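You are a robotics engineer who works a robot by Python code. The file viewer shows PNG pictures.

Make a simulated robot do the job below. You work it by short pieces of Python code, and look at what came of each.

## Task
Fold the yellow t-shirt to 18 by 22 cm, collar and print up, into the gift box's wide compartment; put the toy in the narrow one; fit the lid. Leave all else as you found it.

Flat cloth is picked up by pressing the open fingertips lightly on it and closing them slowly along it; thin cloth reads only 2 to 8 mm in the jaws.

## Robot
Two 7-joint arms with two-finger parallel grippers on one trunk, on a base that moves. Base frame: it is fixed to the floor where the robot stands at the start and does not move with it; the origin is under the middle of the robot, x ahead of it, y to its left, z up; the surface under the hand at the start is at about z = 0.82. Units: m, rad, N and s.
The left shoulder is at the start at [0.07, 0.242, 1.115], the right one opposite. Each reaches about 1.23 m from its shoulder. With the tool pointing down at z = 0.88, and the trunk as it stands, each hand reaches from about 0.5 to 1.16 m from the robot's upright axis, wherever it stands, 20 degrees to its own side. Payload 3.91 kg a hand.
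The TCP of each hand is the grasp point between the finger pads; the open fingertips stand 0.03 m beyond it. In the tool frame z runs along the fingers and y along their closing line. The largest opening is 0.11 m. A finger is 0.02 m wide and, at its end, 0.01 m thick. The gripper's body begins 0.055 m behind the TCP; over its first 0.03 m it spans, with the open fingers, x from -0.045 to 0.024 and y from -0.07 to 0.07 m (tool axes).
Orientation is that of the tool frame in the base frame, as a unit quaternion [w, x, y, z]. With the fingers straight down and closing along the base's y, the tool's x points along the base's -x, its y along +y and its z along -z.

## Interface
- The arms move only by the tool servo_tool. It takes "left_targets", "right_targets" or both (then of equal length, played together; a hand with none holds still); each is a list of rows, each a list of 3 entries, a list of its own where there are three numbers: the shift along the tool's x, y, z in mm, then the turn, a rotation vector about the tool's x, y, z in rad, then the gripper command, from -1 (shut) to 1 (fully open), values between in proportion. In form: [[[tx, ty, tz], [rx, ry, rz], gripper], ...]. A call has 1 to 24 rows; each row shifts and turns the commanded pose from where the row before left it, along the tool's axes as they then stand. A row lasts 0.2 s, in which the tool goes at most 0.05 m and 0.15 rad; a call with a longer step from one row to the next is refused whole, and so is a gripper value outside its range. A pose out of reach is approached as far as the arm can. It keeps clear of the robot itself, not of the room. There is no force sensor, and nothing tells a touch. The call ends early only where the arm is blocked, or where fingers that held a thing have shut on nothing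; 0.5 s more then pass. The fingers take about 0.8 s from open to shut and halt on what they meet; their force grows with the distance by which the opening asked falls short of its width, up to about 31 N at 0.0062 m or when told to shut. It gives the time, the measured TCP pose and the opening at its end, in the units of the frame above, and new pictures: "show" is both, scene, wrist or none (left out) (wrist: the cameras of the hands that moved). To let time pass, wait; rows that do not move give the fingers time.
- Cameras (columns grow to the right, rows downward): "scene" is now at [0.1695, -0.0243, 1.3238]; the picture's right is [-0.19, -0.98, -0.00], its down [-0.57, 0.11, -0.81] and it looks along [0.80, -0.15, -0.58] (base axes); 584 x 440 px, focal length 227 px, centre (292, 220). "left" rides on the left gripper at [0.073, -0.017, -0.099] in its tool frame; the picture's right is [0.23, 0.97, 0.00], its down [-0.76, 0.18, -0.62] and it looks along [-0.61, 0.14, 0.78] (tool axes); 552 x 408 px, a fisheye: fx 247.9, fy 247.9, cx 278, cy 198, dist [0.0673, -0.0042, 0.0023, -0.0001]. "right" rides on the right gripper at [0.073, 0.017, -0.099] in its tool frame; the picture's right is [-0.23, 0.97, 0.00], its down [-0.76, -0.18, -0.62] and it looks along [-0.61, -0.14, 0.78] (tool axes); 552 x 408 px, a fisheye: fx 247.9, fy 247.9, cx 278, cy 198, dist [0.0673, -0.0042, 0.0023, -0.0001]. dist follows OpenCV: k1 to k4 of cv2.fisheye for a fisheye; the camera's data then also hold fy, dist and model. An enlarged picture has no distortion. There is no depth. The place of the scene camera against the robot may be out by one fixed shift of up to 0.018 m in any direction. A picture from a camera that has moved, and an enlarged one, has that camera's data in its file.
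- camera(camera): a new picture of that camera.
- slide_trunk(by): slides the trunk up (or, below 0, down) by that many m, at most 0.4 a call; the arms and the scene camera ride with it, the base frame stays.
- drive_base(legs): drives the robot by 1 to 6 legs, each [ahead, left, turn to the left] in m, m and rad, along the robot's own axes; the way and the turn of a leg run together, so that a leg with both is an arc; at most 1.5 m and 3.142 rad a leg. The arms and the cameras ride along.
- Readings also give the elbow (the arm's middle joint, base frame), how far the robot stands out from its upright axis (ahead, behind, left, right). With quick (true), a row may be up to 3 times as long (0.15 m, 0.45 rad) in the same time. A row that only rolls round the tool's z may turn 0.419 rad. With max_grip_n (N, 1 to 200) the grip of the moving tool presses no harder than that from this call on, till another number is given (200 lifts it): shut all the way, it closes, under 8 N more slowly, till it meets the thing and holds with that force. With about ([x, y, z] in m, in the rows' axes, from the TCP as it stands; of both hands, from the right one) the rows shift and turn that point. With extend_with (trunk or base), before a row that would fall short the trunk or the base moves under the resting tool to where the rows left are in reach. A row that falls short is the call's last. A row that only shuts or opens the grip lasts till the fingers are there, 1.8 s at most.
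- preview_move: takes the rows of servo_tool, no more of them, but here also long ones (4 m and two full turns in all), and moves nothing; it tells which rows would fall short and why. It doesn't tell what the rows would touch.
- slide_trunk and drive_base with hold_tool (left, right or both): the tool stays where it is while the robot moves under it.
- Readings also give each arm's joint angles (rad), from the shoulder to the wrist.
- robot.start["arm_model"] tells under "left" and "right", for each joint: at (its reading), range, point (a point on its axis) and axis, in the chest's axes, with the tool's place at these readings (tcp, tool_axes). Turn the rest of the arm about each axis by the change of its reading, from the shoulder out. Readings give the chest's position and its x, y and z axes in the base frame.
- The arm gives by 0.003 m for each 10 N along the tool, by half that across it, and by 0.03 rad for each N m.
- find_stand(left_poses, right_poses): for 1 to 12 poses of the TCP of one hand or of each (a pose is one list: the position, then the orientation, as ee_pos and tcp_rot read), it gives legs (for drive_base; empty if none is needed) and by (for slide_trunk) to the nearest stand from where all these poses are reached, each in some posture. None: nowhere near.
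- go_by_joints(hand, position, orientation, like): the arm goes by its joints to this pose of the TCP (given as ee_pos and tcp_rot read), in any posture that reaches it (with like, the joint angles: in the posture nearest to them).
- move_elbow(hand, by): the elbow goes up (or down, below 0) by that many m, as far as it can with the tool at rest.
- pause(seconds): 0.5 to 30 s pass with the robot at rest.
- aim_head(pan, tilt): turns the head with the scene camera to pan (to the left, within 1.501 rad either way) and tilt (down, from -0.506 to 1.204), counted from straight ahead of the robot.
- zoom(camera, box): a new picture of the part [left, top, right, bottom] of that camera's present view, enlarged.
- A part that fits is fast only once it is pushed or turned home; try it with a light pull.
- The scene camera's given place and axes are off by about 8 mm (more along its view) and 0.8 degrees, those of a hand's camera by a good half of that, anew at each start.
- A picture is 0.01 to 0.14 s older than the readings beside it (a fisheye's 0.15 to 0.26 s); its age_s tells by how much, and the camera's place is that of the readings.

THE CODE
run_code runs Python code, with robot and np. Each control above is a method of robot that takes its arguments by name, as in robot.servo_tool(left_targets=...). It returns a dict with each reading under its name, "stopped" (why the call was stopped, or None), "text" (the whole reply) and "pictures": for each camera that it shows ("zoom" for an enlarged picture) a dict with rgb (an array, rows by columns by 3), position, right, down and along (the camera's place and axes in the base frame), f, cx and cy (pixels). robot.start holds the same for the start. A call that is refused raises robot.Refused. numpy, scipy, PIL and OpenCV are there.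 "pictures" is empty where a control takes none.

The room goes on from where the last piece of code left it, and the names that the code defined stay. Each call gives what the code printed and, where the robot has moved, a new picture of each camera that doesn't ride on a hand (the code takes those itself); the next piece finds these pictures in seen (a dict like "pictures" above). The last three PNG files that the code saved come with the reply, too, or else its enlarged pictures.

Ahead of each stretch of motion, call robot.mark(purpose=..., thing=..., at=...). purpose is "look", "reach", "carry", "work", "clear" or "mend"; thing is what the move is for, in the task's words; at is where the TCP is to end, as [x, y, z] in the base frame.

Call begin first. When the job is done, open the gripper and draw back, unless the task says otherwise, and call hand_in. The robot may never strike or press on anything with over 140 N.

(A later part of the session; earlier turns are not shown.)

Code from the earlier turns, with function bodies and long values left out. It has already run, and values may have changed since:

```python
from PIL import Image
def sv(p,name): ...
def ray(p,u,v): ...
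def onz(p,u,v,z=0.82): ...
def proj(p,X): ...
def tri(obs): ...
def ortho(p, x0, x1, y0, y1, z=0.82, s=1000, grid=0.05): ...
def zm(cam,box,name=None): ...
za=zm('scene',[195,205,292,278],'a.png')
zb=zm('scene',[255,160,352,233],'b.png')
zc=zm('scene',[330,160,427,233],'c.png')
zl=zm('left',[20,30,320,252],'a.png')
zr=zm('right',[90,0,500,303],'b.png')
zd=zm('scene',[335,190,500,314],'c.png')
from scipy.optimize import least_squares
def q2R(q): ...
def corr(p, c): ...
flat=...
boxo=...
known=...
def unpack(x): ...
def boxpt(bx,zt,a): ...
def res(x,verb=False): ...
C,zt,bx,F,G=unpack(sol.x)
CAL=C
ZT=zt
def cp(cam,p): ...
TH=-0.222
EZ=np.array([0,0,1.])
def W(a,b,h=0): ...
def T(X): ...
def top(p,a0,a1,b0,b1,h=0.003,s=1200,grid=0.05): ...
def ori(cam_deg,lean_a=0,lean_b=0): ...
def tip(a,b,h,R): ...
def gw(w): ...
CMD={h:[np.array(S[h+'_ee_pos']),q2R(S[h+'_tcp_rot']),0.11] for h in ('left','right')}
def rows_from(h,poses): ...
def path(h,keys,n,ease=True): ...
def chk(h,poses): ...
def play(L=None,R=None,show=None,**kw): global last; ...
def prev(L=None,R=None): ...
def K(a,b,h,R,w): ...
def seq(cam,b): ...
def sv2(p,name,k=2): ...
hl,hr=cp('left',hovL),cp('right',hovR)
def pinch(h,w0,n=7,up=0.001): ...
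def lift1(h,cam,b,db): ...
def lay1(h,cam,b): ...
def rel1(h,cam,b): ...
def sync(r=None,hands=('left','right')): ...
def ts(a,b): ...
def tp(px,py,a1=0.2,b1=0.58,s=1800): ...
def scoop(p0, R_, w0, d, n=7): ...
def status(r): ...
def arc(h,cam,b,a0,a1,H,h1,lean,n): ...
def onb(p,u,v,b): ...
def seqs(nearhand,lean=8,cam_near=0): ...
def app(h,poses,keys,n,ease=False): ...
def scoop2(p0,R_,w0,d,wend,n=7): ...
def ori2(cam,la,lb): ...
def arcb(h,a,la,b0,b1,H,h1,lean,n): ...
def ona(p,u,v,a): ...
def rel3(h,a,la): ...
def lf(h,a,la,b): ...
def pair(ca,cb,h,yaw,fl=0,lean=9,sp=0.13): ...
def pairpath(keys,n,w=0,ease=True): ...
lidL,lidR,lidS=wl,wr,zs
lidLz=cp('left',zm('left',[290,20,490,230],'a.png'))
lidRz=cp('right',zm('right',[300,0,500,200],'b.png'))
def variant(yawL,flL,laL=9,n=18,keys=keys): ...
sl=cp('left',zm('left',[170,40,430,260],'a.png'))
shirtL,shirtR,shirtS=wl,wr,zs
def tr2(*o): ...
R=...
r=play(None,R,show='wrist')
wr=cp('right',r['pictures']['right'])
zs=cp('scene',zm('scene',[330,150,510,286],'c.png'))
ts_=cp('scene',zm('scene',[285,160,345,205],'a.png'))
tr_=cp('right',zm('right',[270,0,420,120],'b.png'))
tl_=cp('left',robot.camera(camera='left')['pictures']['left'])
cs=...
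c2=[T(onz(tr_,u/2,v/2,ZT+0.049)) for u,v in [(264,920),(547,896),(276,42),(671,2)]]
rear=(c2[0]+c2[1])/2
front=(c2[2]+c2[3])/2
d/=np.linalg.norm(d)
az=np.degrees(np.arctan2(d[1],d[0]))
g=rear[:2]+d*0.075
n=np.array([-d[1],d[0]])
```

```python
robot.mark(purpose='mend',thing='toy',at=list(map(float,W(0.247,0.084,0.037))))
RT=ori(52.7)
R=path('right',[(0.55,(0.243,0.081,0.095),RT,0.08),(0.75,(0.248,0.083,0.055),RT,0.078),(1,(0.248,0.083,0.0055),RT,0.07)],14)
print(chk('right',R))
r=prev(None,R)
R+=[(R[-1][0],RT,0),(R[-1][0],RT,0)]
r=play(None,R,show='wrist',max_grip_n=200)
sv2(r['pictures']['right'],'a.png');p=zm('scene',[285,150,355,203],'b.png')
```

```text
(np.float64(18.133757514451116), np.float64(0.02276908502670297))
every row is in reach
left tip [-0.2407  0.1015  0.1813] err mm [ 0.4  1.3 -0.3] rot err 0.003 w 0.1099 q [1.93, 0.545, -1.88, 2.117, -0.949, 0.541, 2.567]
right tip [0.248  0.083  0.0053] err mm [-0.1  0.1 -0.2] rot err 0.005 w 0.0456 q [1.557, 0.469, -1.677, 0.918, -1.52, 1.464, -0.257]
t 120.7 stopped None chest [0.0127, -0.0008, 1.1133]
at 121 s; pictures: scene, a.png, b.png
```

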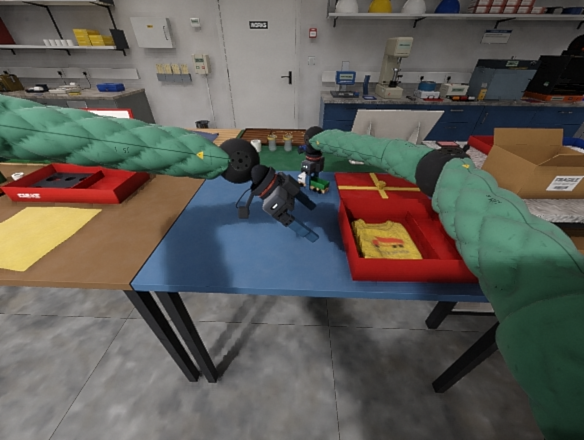

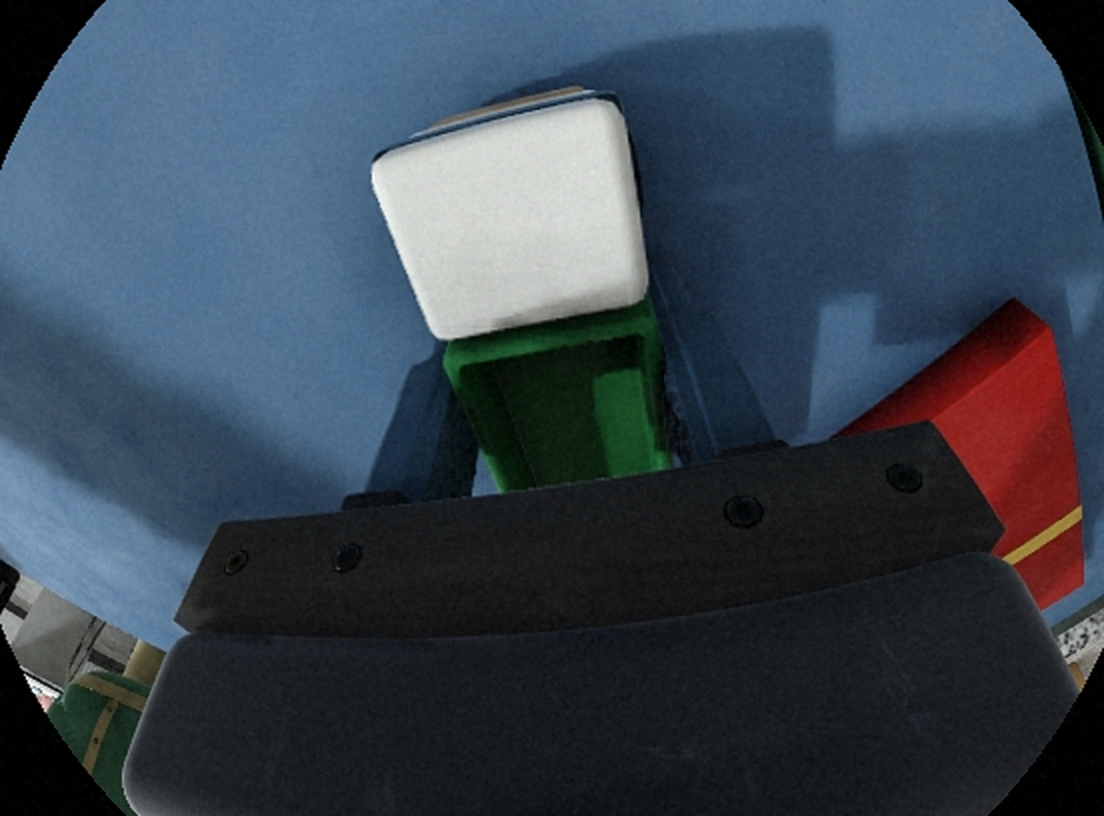

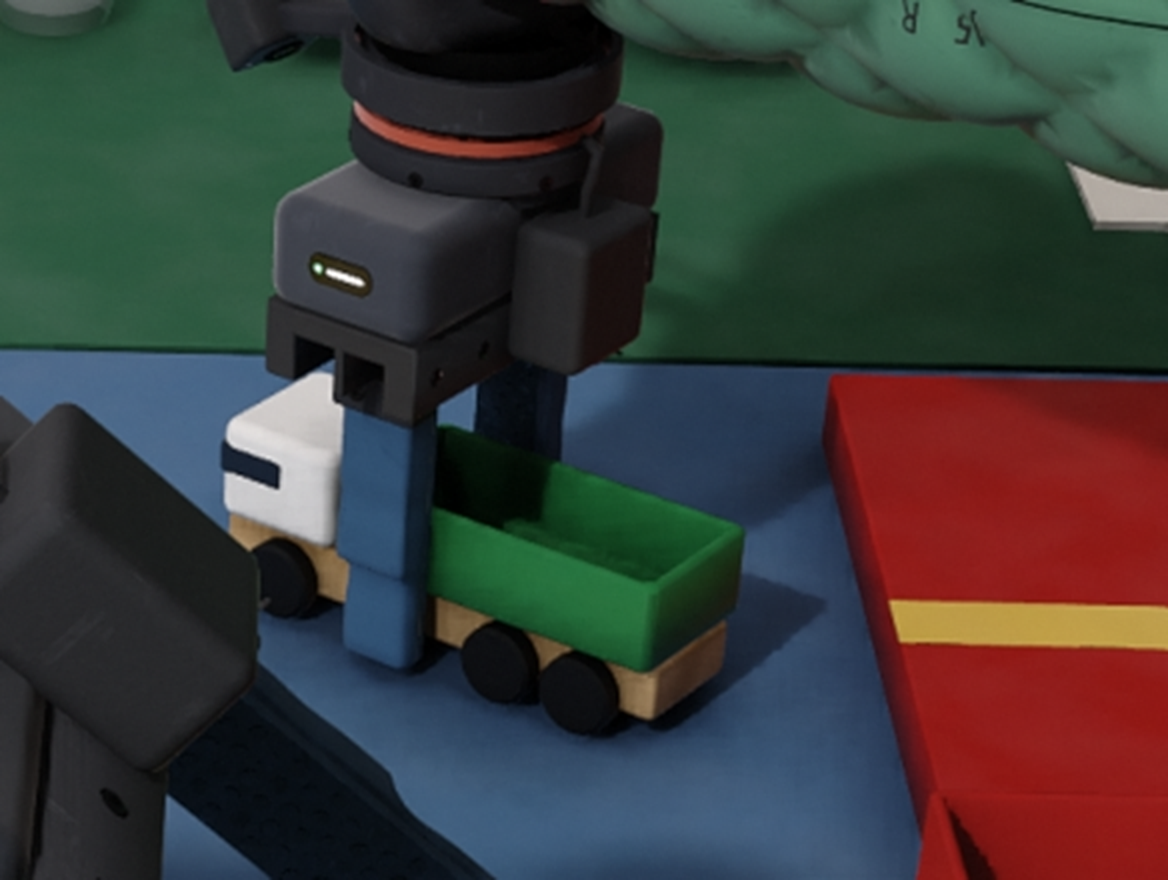

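```python
g0=r['pictures']['right']['rgb'].copy()
robot.mark(purpose='carry',thing='toy',at=list(map(float,W(-0.112,-0.308,0.039))))
R=path('right',[(1,(0.246,0.082,0.05),RT,0)],6)
r=play(None,R,show='wrist')
g1=r['pictures']['right']['rgb']
Image.fromarray(np.hstack([g0[20:270,150:400],g1[20:270,150:400]])).resize((1250,625),Image.LANCZOS).save('a.png');p=zm('scene',[285,140,355,193],'b.png')
```

```text
left tip [-0.2407  0.1014  0.1814] err mm [ 0.3  1.2 -0.2] rot err 0.003 w 0.1099 q [1.93, 0.545, -1.88, 2.117, -0.949, 0.541, 2.569]
right tip [0.2457 0.0821 0.0495] err mm [-0.3  0.2 -0.5] rot err 0.006 w 0.0456 q [1.599, 0.48, -1.667, 0.939, -1.511, 1.511, -0.246]
t 122.3 stopped None chest [0.0127, -0.0009, 1.1133]
at 122 s; pictures: scene, a.png, b.png
```

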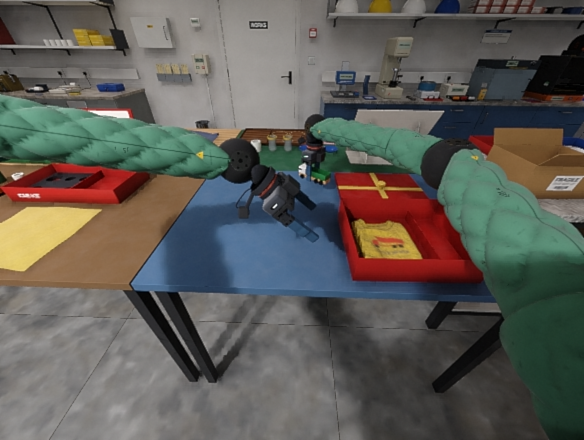

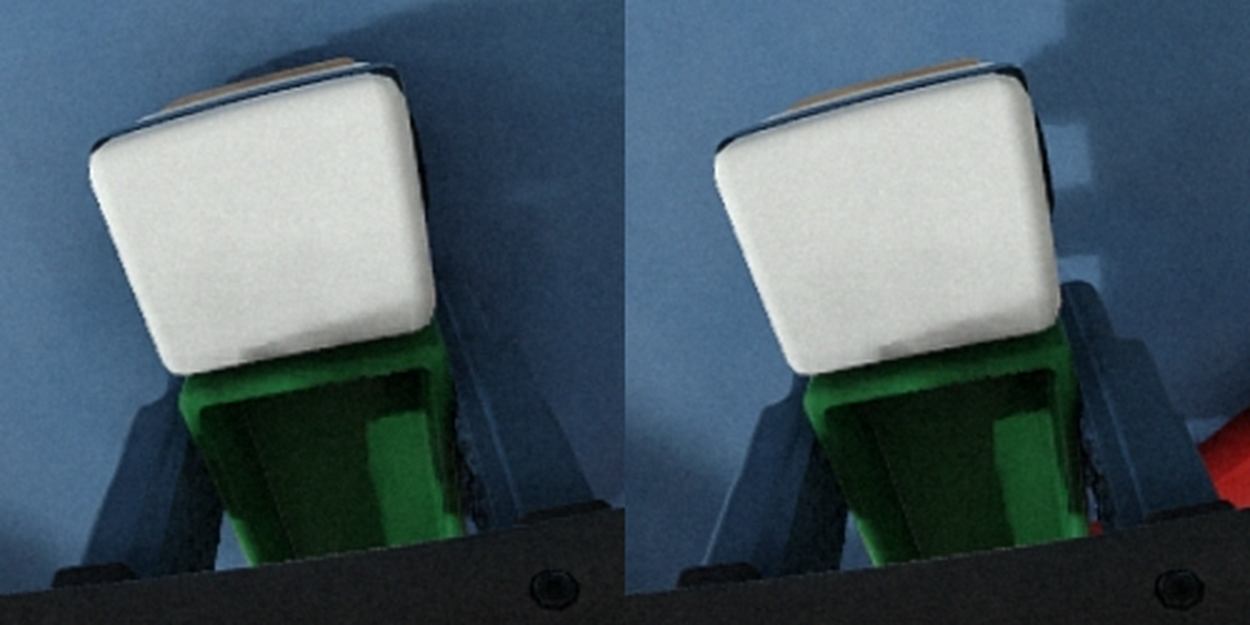

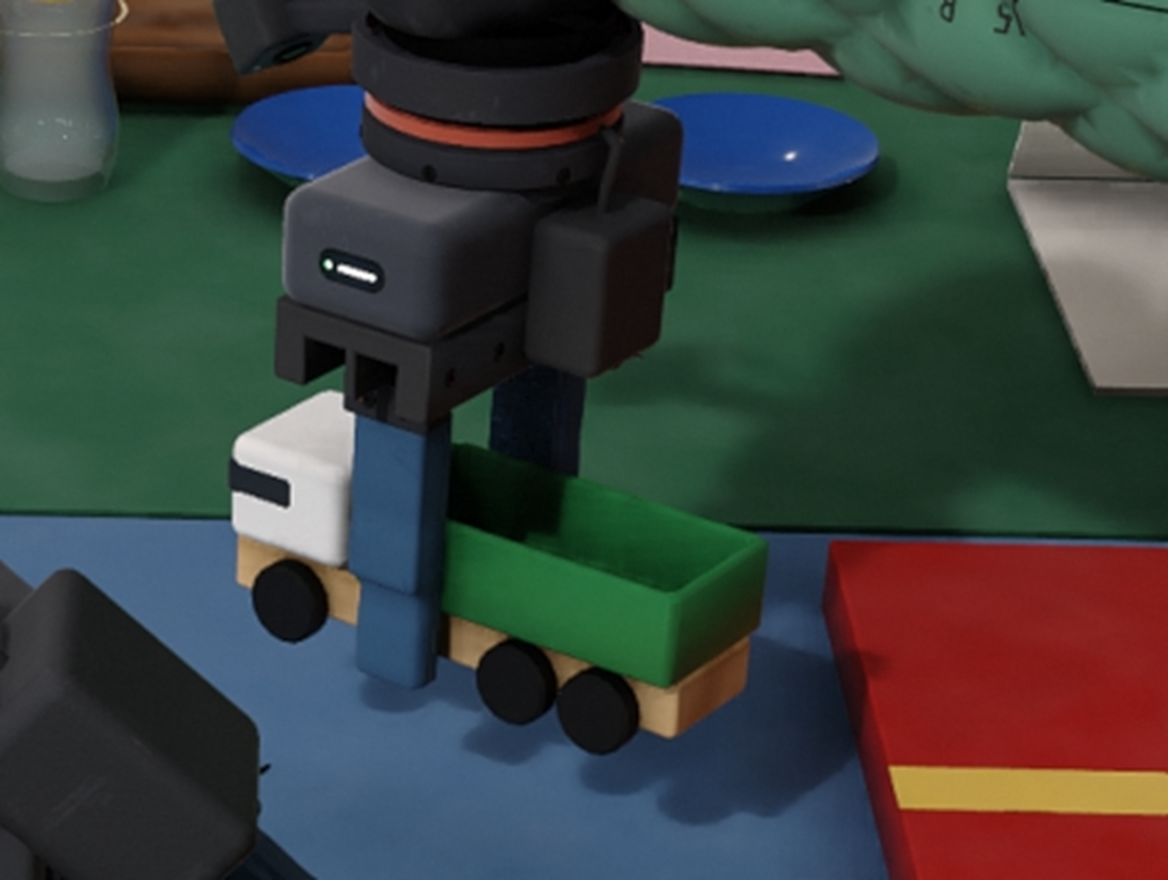

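```python
R=path('right',[(0.22,(0.215,0.02,0.112),ori(45),0),(0.55,(0.09,-0.17,0.128),ori(24),0),(0.88,(-0.085,-0.298,0.122),ori(3),0),(1,(-0.112,-0.308,0.108),ori(0.6),0)],24)
print(chk('right',R))
r=prev(None,R)
if r.get('every row is in reach') is not None:
    r=play(None,R,show='wrist')
    wr=cp('right',r['pictures']['right']);sv2(wr,'a.png')
    Image.fromarray(top(wr,-0.3,0.06,-0.42,-0.18,s=2800,h=0.089,grid=0.02)).save('b.png')
    zs=cp('scene',zm('scene',[330,150,510,286],'c.png'))
```

```text
(np.float64(40.48997159208417), np.float64(0.058071137417988694))
every row is in reach
left tip [-0.2406  0.101   0.1813] err mm [ 0.4  0.8 -0.3] rot err 0.003 w 0.1099 q [1.92, 0.55, -1.876, 2.112, -0.946, 0.546, 2.555]
right tip [-0.1121 -0.3085  0.1072] err mm [-0.1 -0.5 -0.8] rot err 0.001 w 0.0456 q [1.728, 1.501, -1.66, 2.002, -1.539, 1.621, 0.71]
t 127.6 stopped None chest [0.0088, -0.0039, 1.1147]
at 128 s; pictures: scene, a.png, b.png, c.png
```

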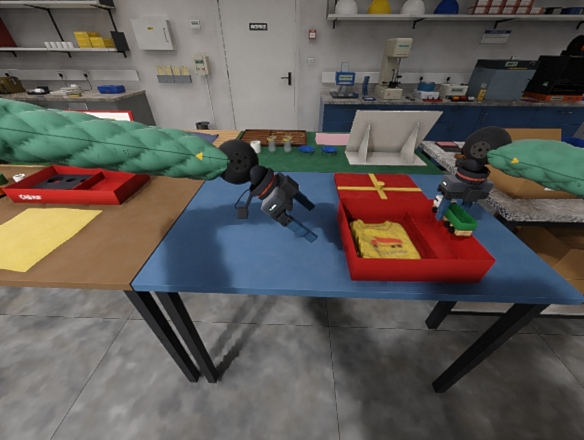

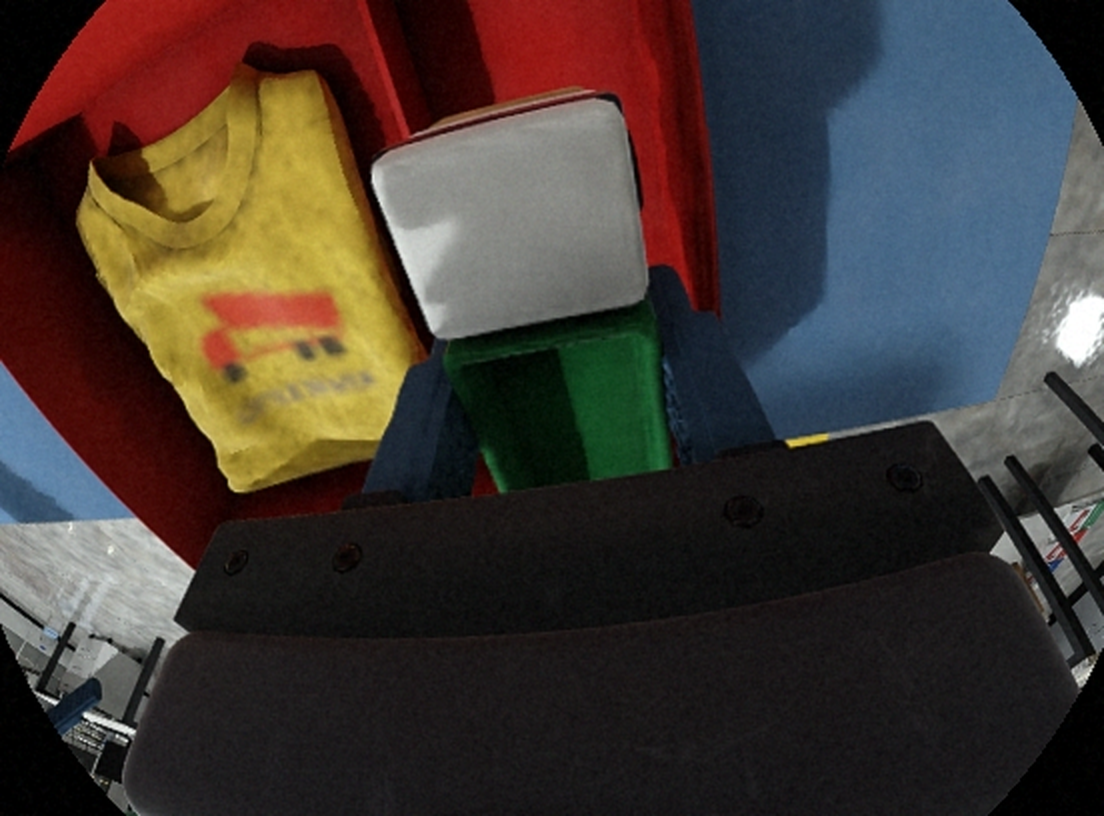

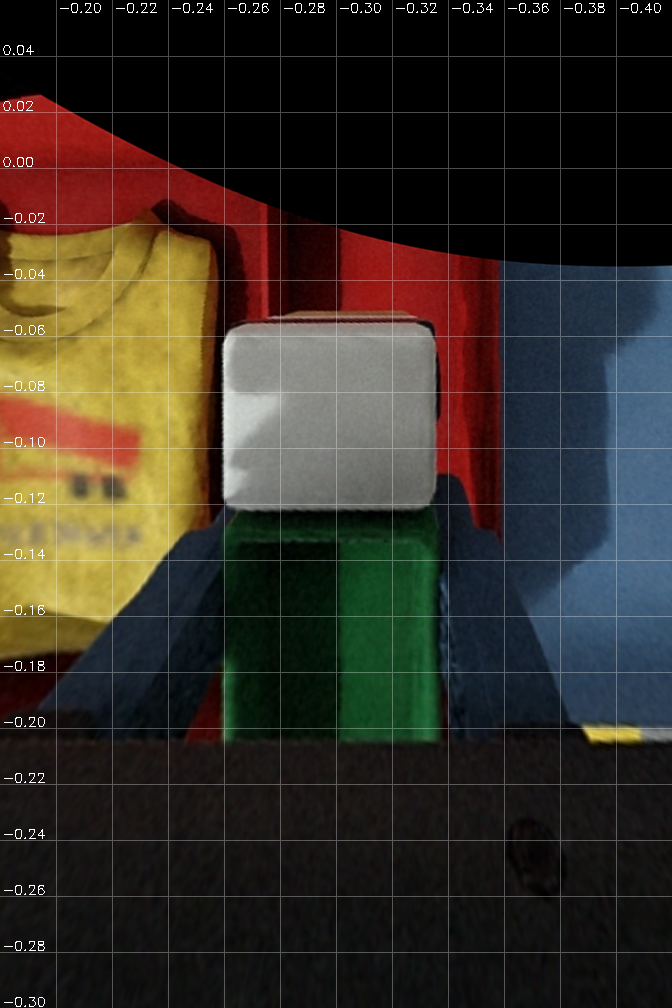

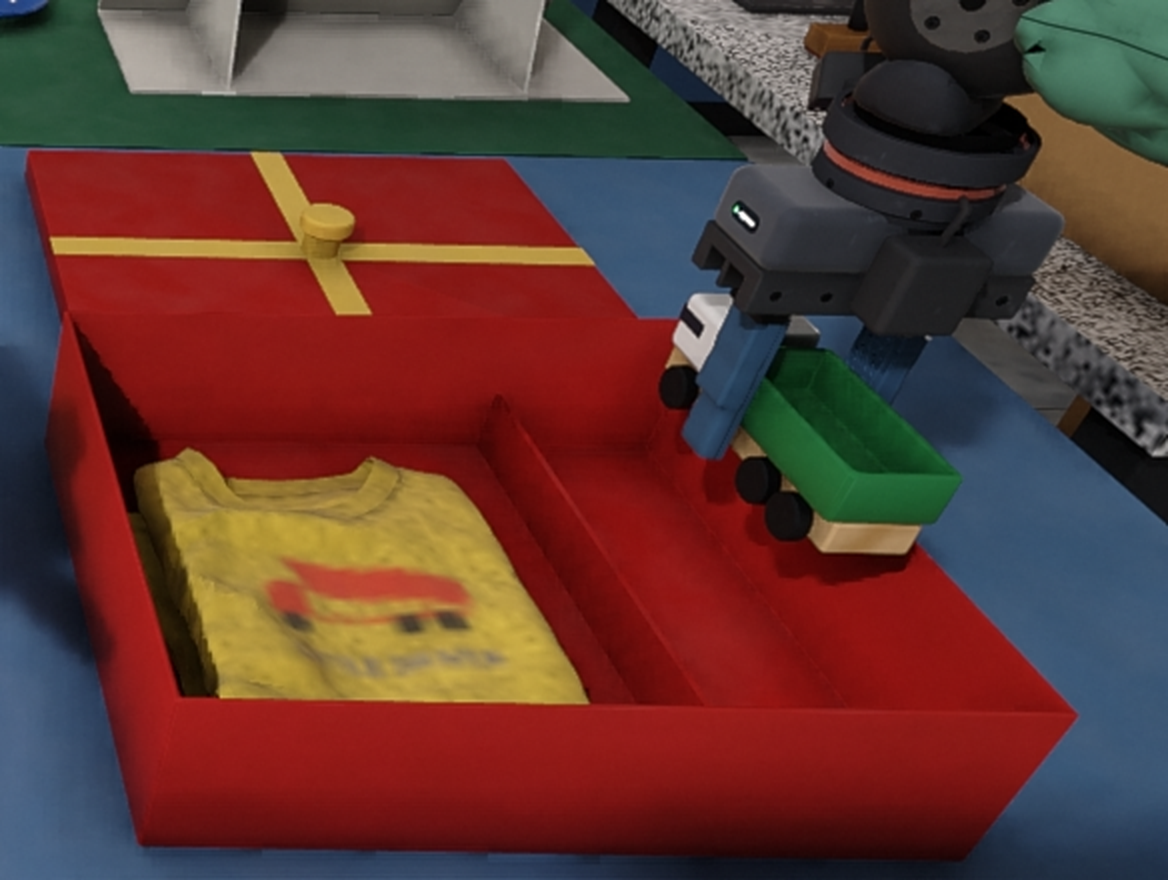

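```python
RB=ori(0.6)
R=path('right',[(0.7,(-0.112,-0.3075,0.025),RB,0),(1,(-0.112,-0.3075,0.0085),RB,0)],10)
r=play(None,R)
if not r['stopped']:
    r=play(None,[(R[-1][0],RB,0.059)],show='wrist')
    sv2(r['pictures']['right'],'a.png');zs=cp('scene',zm('scene',[370,170,510,276],'b.png'))
```

```text
left tip [-0.2406  0.101   0.1814] err mm [ 0.4  0.8 -0.2] rot err 0.003 w 0.1099 q [1.92, 0.55, -1.876, 2.112, -0.946, 0.546, 2.555]
right tip [-0.1116 -0.3078  0.009 ] err mm [ 0.4 -0.3  0.5] rot err 0.002 w 0.0456 q [1.59, 1.496, -1.709, 1.995, -1.628, 1.454, 0.714]
t 129.8 stopped None chest [0.0088, -0.0038, 1.1148]
left tip [-0.2404  0.1009  0.1812] err mm [ 0.6  0.8 -0.4] rot err 0.003 w 0.1099 q [1.92, 0.55, -1.876, 2.112, -0.946, 0.546, 2.555]
right tip [-0.1116 -0.3074  0.0075] err mm [ 0.2  0.1 -1. ] rot err 0.006 w 0.0586 q [1.587, 1.496, -1.71, 1.997, -1.63, 1.449, 0.716]
t 130.4 stopped None chest [0.0088, -0.0038, 1.1147]
at 130 s; pictures: scene, a.png, b.png
```

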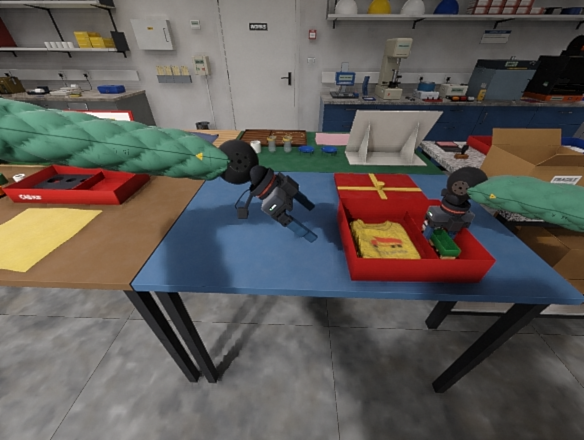

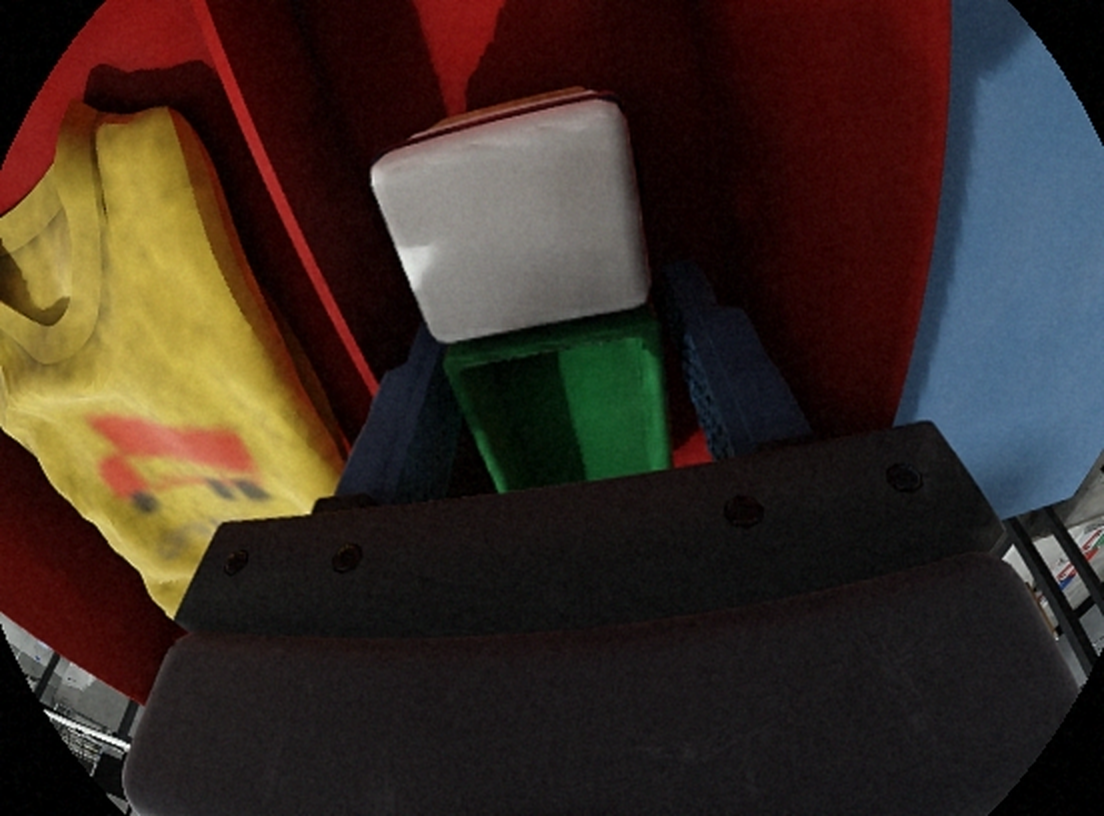

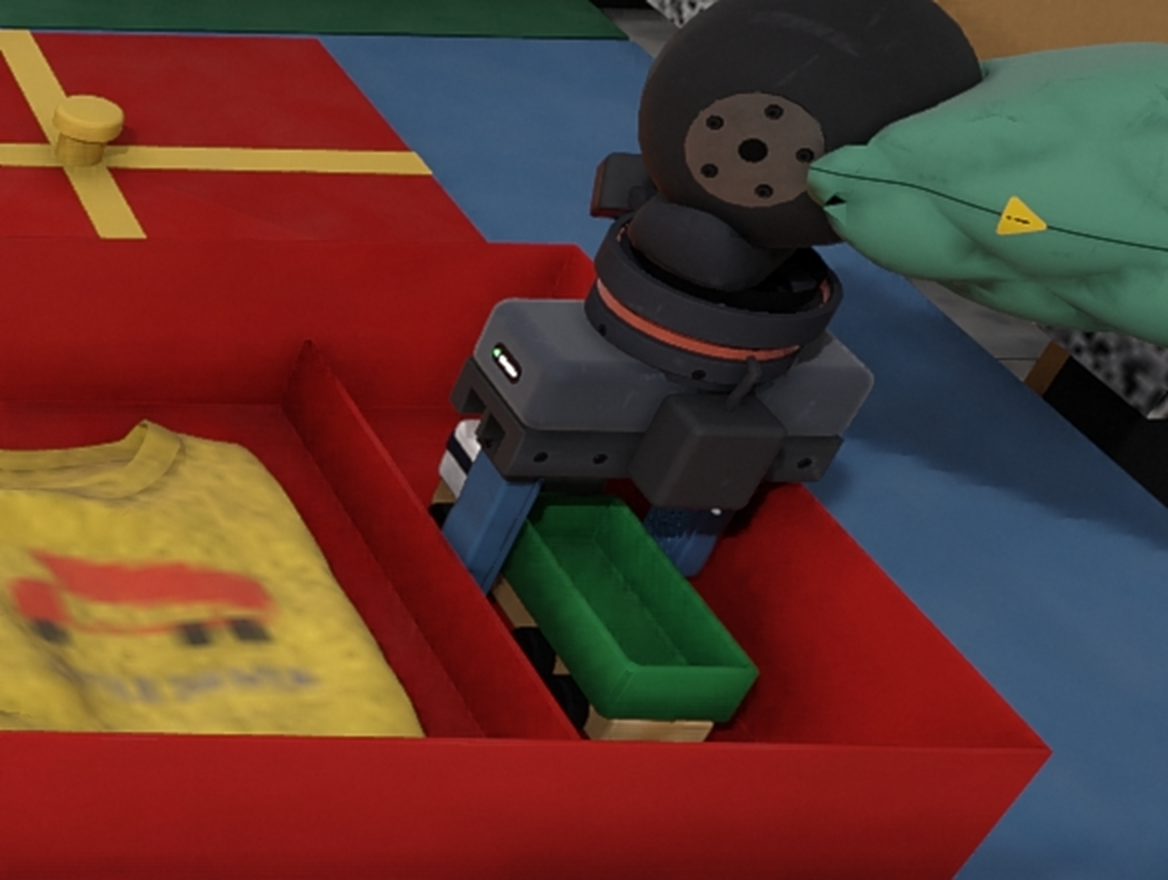

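```python
robot.mark(purpose='clear',thing='toy',at=list(map(float,W(-0.112,-0.3075,0.13))))
R=path('right',[(1,(-0.112,-0.3075,0.085),RB,0.059)],5,ease=False)
r=play(None,R)
robot.mark(purpose='reach',thing='lid',at=list(map(float,W(0.216,-0.214,0.057))))
R=path('right',[(0.25,(-0.07,-0.295,0.125),RB,0.059),(0.75,(0.17,-0.225,0.12),ori(0),0.059),(1,(0.216,-0.214,0.075),ori(0),0.059)],15)
print(chk('right',R))
r=prev(None,R)
if r.get('every row is in reach') is not None:
    r=play(None,R,show='wrist')
    wr=cp('right',r['pictures']['right']);sv2(wr,'a.png')
    Image.fromarray(top(wr,0.03,0.40,-0.42,-0.0,s=2500,h=0.025,grid=0.02)).save('b.png')
    zs=cp('scene',zm('scene',[330,150,510,286],'c.png'))
```

```text
left tip [-0.2406  0.101   0.1813] err mm [ 0.4  0.8 -0.3] rot err 0.003 w 0.1099 q [1.92, 0.55, -1.876, 2.112, -0.946, 0.546, 2.555]
right tip [-0.1117 -0.3077  0.0846] err mm [ 0.2 -0.3 -0.4] rot err 0.006 w 0.0586 q [1.641, 1.504, -1.613, 2.005, -1.566, 1.583, 0.712]
t 132.0 stopped None chest [0.0087, -0.0038, 1.1147]
(np.float64(51.87725944282301), np.float64(0.0017531024277555424))
every row is in reach
Traceback (most recent call last):
  File "code55", line 10, in <module>
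    r=play(None,R,show='wrist')
  File "code7", line 36, in play
    m=chk(h,p); assert m[0]<=50 and m[1]<=0.15,(h,m)
                       ^^^^^^^^^^^^^^^^^^^^^^^
AssertionError: ('right', (np.float64(51.87725944282301), np.float64(0.0017531024277555424)))
at 132 s; pictures: scene
```

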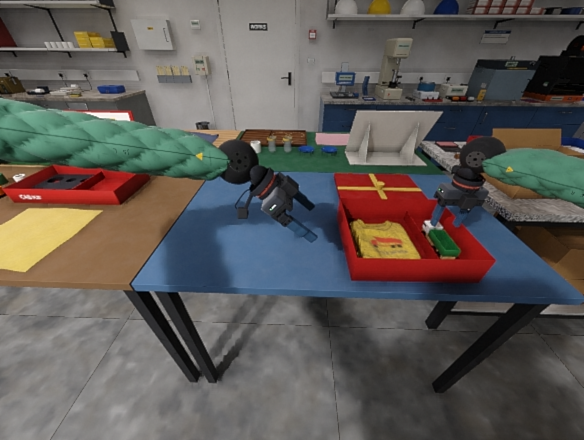

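```python
R=path('right',[(0.22,(-0.07,-0.295,0.125),RB,0.059),(0.78,(0.17,-0.225,0.12),ori(0),0.059),(1,(0.216,-0.214,0.075),ori(0),0.059)],17)
print(chk('right',R))
r=play(None,R,show='wrist')
wr=cp('right',r['pictures']['right']);sv2(wr,'a.png')
Image.fromarray(top(wr,0.03,0.40,-0.42,-0.0,s=2500,h=0.025,grid=0.02)).save('b.png')
zs=cp('scene',zm('scene',[330,150,510,286],'c.png'))
```

```text
(np.float64(39.44724536324267), np.float64(0.0013814350144877156))
left tip [-0.2405  0.101   0.1813] err mm [ 0.5  0.8 -0.3] rot err 0.003 w 0.1099 q [1.93, 0.548, -1.878, 2.117, -0.946, 0.543, 2.562]
right tip [ 0.2158 -0.2143  0.0744] err mm [-0.2 -0.3 -0.6] rot err 0.003 w 0.0586 q [1.651, 0.878, -1.695, 1.117, -1.499, 1.529, 0.454]
t 135.8 stopped None chest [0.0118, -0.003, 1.1125]
at 136 s; pictures: scene, a.png, b.png, c.png
```

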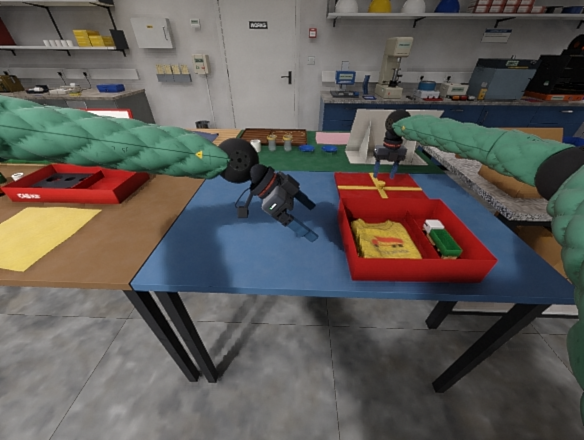

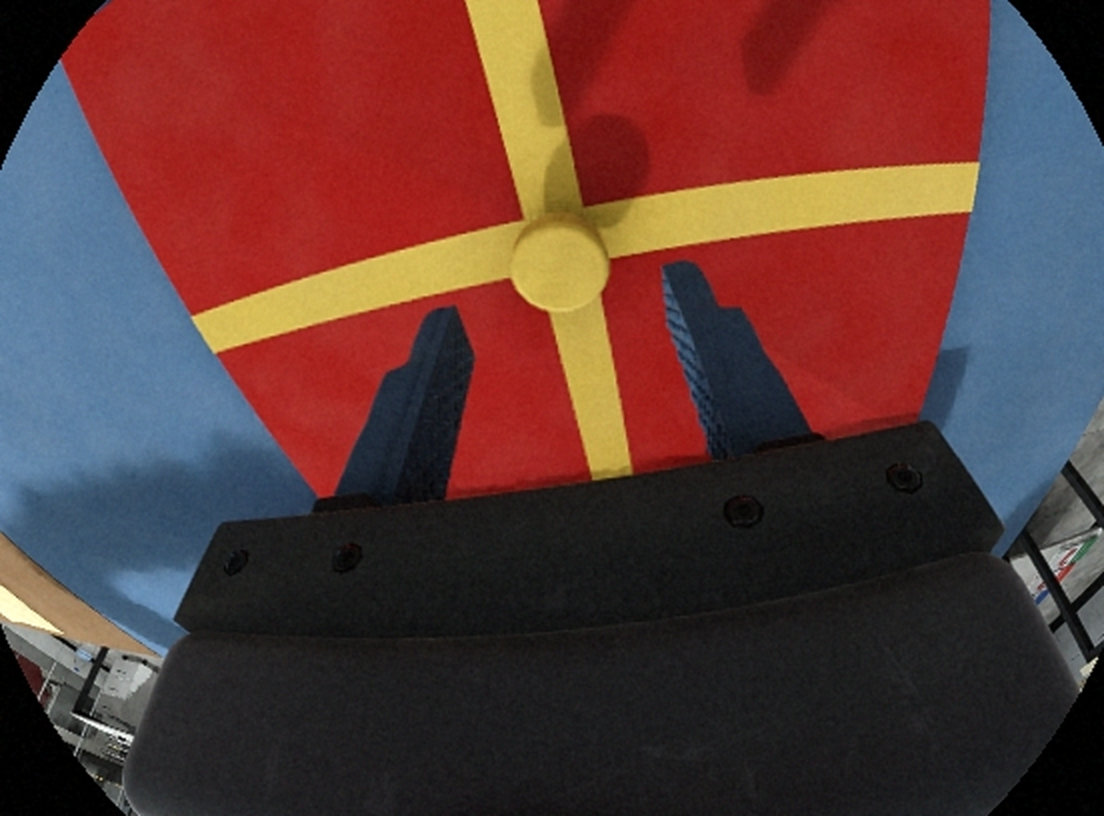

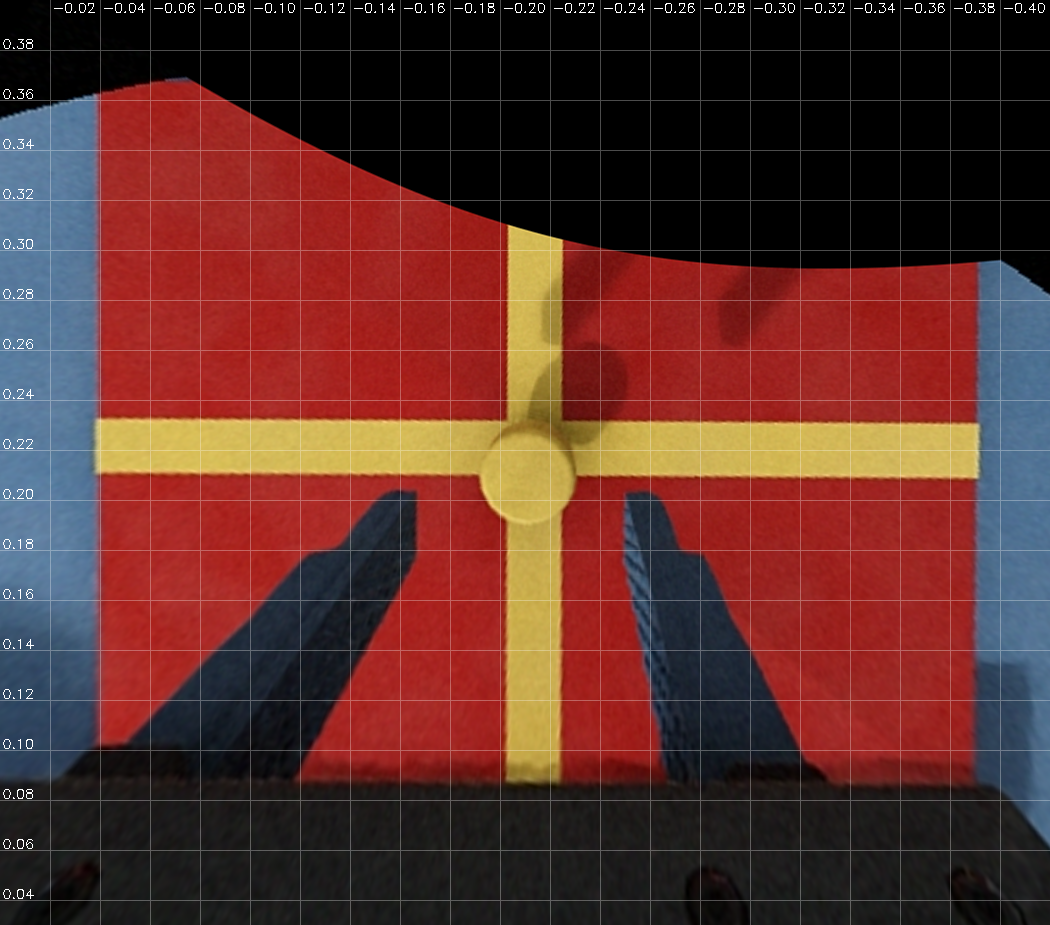

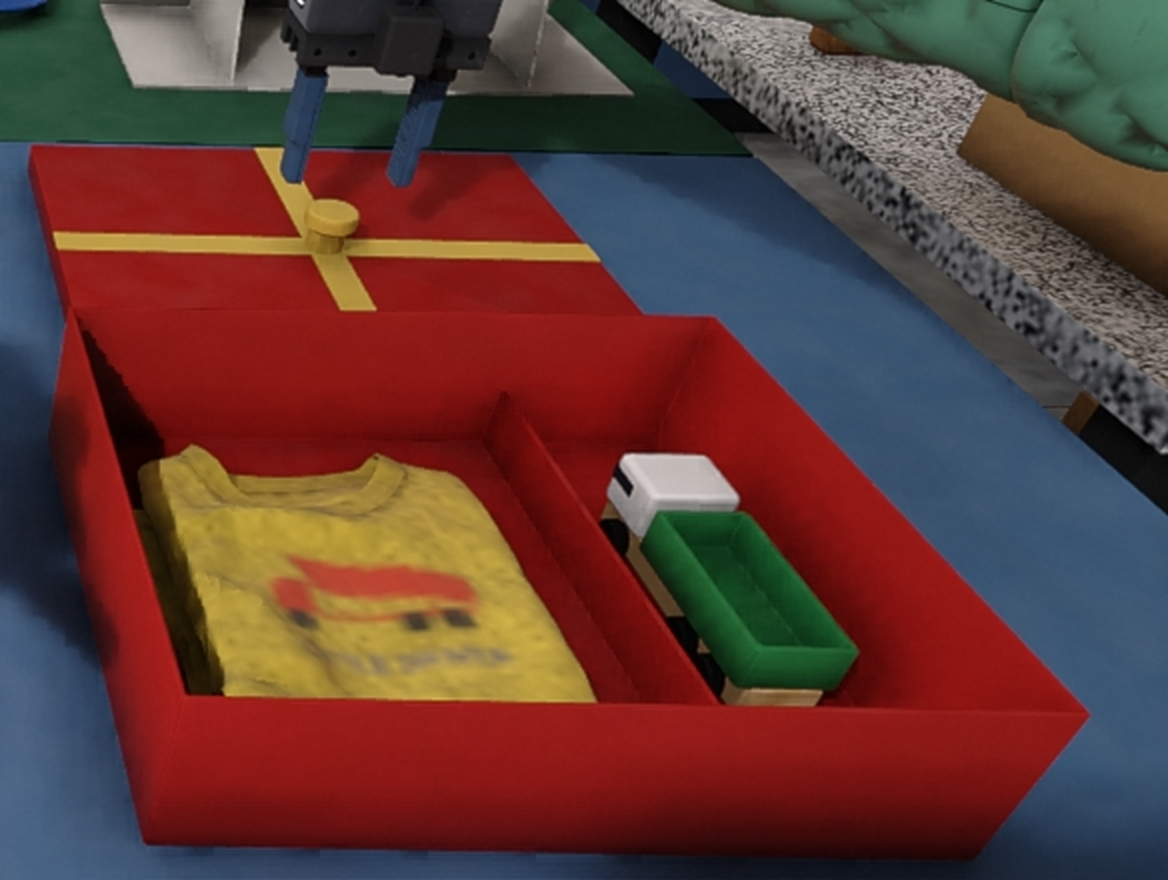

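```python
PX=dict(zl=('left',cp('left',zl)),zr=('right',cp('right',zr)),za=('scene',cp('scene',za)),zb=('scene',cp('scene',zb)),zc=('scene',cp('scene',zc)),zd=('scene',cp('scene',zd)),
 hl=('left',hl),hr=('right',hr),lidL=('left',lidL),lidR=('right',lidR),lidLz=('left',lidLz),lidRz=('right',lidRz),sl=('left',sl),shL=('left',shirtL),shR=('right',shirtR),pk=('left',tl_),wr=('right',wr),zs=('scene',zs))
flat2={k:list(v) for k,v in flat.items()}
flat2['neck_near'].append(('hl',816,451));flat2['hem_far'].append(('hr',778,339));flat2['hem_near'].append(('hr',142,455));flat2['w1'].append(('hl',971,133));flat2['w2'].append(('hl',802,42))
box2=boxo+[((1,0,1),'lidL',629,48),((0,1,1),'lidL',266,366),((0,0,1),'lidR',191,68),((0,1,1),'lidR',340,441),((1,1,1),'lidRz',81,1061),((1,0,1),'lidLz',119,260),((1,0,0),'lidLz',97,211),
 ((0,0,0),'sl',113,282),((0,0,1),'sl',47,390),((1,0,0),'sl',1052,145),((1,0,1),'shL',938,143),((0,0,0),'pk',532,88),((0,0,1),'pk',504,209),((0,1,1),'pk',496,323),((1,0,0),'pk',903,204),
 ((0,0,1),'zs',187,696),((0,1,1),'zs',1089,714),((1,1,1),'zs',713,317),((1,0,1),'zs',75,308),((0,0,0),'zs',146,843),((0,1,0),'zs',975,858)]
# lid points: (sa, ra, sb, rb): a = sa*La/2+ra*rw/2 ...
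lid2=[((-1,0,1,0),'lidLz',188,342),((-1,0,1,0),'lidRz',72,236),((1,0,1,0),'lidLz',833,543),((1,0,1,0),'zc',55,159),((1,0,-1,0),'lidLz',368,1036),((1,0,-1,0),'lidRz',693,958),((1,0,-1,0),'zc',941,179),
 ((0,-1,1,0),'lidLz',511,442),((0,-1,1,0),'lidRz',458,114),((0,-1,1,0),'zc',100,352),((0,1,1,0),'lidLz',558,456),((0,1,1,0),'lidRz',526,94),((0,1,1,0),'zc',94,322),
 ((1,0,0,1),'lidLz',556,839),((1,0,0,1),'lidRz',810,555),((1,0,0,1),'zc',467,165),((1,0,0,-1),'lidLz',531,866),((1,0,0,-1),'lidRz',795,611),((1,0,0,-1),'zc',523,166),
 ((0,-1,-1,0),'lidLz',160,998),((0,-1,-1,0),'lidRz',384,1009),((0,1,-1,0),'lidLz',190,1003),((0,1,-1,0),'lidRz',425,1002),((-1,0,0,1),'lidRz',112,710),((-1,0,0,-1),'lidRz',116,756),
 ((0,1,1,0),'wr',191,316),((0,-1,1,0),'wr',217,353),((0,1,-1,0),'wr',980,162),((0,-1,-1,0),'wr',973,211),
 ((1,0,1,0),'zs',32,145),((1,0,-1,0),'zs',511,155),((0,1,1,0),'zs',54,232),((0,-1,1,0),'zs',57,250),((0,1,-1,0),'zs',588,244),((0,-1,-1,0),'zs',600,261)]
def lidpt(l,zt,s):
    x=s[0]*l[3]/2+s[1]*l[6]/2;y=s[2]*l[4]/2+s[3]*l[6]/2;c,n=np.cos(l[2]),np.sin(l[2])
    X=W(l[0]+c*x-n*y,l[1]+n*x+c*y,0);X[2]=zt+l[5];return X
names=list(PX)
def res2(x,verb=False):
    Cc=dict(scene=x[0:6],left=x[6:12],right=x[12:18]);zt=x[18];bx=x[19:25];l=x[25:32];kh=x[32]
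    Fq={k:x[33+2*i:35+2*i] for i,k in enumerate(flat2)}
    P={k:corr(p,Cc[c]) for k,(c,p) in PX.items()};out=[]
    def add(X,k,u,v,s,nm=''):
        p=P[k];e=(proj(p,X)[0]*2-[u,v]);dep=abs((np.array(X)-p['position'])@p['along'])
        sg=np.hypot(s,2*p['f']*0.0008/dep);out.extend(e/sg)
        if verb and np.abs(e/sg).max()>1.5: print(nm,k,e.round(1),round(sg,1))
    for n,o in flat2.items():
        for k,u,v in o: add([*Fq[n],zt+0.003],k,u,v,2.5,n)
    for a,k,u,v in box2: add(boxpt(bx,zt,a),k,u,v,2,a)
    for s,k,u,v in lid2: add(lidpt(l,zt,s),k,u,v,2,s)
    for k,u,v in [('lidLz',318,822),('lidRz',468,663),('zc',608,283),('wr',560,267),('zs',333,209)]: add(lidpt(l,zt,(0,0,0,0))+EZ*kh,k,u,v,3,'knob')
    for X,k,u,v in known: add(X,k,u,v,7 if PX[k][0]=='scene' else 4,'tip')
    out.extend((Cc['scene']+CAL['scene'])/.012);out.extend((Cc['left']+CAL['left'])/np.array([.003]*3+[.006]*3));out.extend((Cc['right']+CAL['right'])/np.array([.003]*3+[.006]*3));out.append((zt-ZT)/0.001)
    return np.array(out)
x0=np.r_[np.zeros(18),ZT,bx,0.218,-0.214,0,0.297,0.357,0.025,0.022,0.025,np.concatenate([F[k] for k in flat2])]
s2=least_squares(res2,x0,loss='soft_l1');res2(s2.x,True);x=s2.x;sd=np.sqrt(np.diag(np.linalg.inv(s2.jac.T@s2.jac)))
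print(x[:18].reshape(3,6),x[18]-ZT);bx2=x[19:25];ld=x[25:32]
print('box',bx2,'centre',T(boxpt(bx2,x[18],(.5,.5,1))),'yaw',np.degrees(bx2[2]-TH),sd[19:25]);print('lid',ld,'yaw',np.degrees(ld[2]),sd[25:32],'knob',x[32])
CAL2=dict(scene=x[0:6],left=x[6:12],right=x[12:18])
```

```text
(1, 0, 1) lidL [5.3 2.6] 2.5
(0, 1, 1) pk [-0.   3.4] 2.1
(1, 0, 1) zs [-4.1 -0.9] 2.5
(1, 0, 1, 0) lidLz [ 5.1 -1.2] 2.7
[[ 0.0044 -0.0005 -0.0007 -0.0015 -0.0062 -0.0024]
 [-0.0005  0.0009 -0.0021  0.0026  0.0047  0.0015]
 [ 0.0003 -0.0002 -0.0003 -0.005   0.0008 -0.0057]] 0.0003146438882291047
box [ 0.523  -0.2559 -0.2043  0.2881  0.3479  0.089 ] centre [-0.1187 -0.1853  0.0894] yaw 1.016946424352867 [0.0004 0.0004 0.0017 0.0007 0.0008 0.0006]
lid [ 0.2191 -0.2142  0.0009  0.3003  0.3598  0.0217  0.022 ] yaw 0.0514669243569277 [0.0006 0.0006 0.0023 0.0012 0.0008 0.0009 0.0006] knob 0.02580065433568497
at 136 s; pictures: none, as the robot has not moved
```

```python
def cp2(cam,p): return corr(cp(cam,p),CAL2[cam])
RL0=ori(0)
R=path('right',[(0.55,(0.2195,-0.2140,0.045),RL0,0.052),(1,(0.2195,-0.2140,0.0245),RL0,0.048)],6)
R+=[(R[-1][0],RL0,0),(R[-1][0],RL0,0)]
r=play(None,R,show='wrist')
gp=cp2('right',r['pictures']['right']);sv2(gp,'a.png');p=zm('scene',[345,140,425,200],'b.png')
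Image.fromarray(top(gp,0.08,0.32,-0.42,-0.0,s=2500,h=0.022,grid=0.02)).save('c.png')
gpose=(np.array(r['right_ee_pos']),q2R(r['right_tcp_rot']))
```

```text
left tip [-0.2405  0.101   0.1814] err mm [ 0.5  0.8 -0.2] rot err 0.003 w 0.1099 q [1.929, 0.548, -1.88, 2.117, -0.946, 0.543, 2.562]
right tip [ 0.2202 -0.2139  0.0254] err mm [0.7 0.3 0.9] rot err 0.004 w 0.0329 q [1.607, 0.864, -1.721, 1.096, -1.501, 1.464, 0.447]
t 139.0 stopped None chest [0.0119, -0.003, 1.1134]
at 139 s; pictures: scene, a.png, b.png, c.png
```

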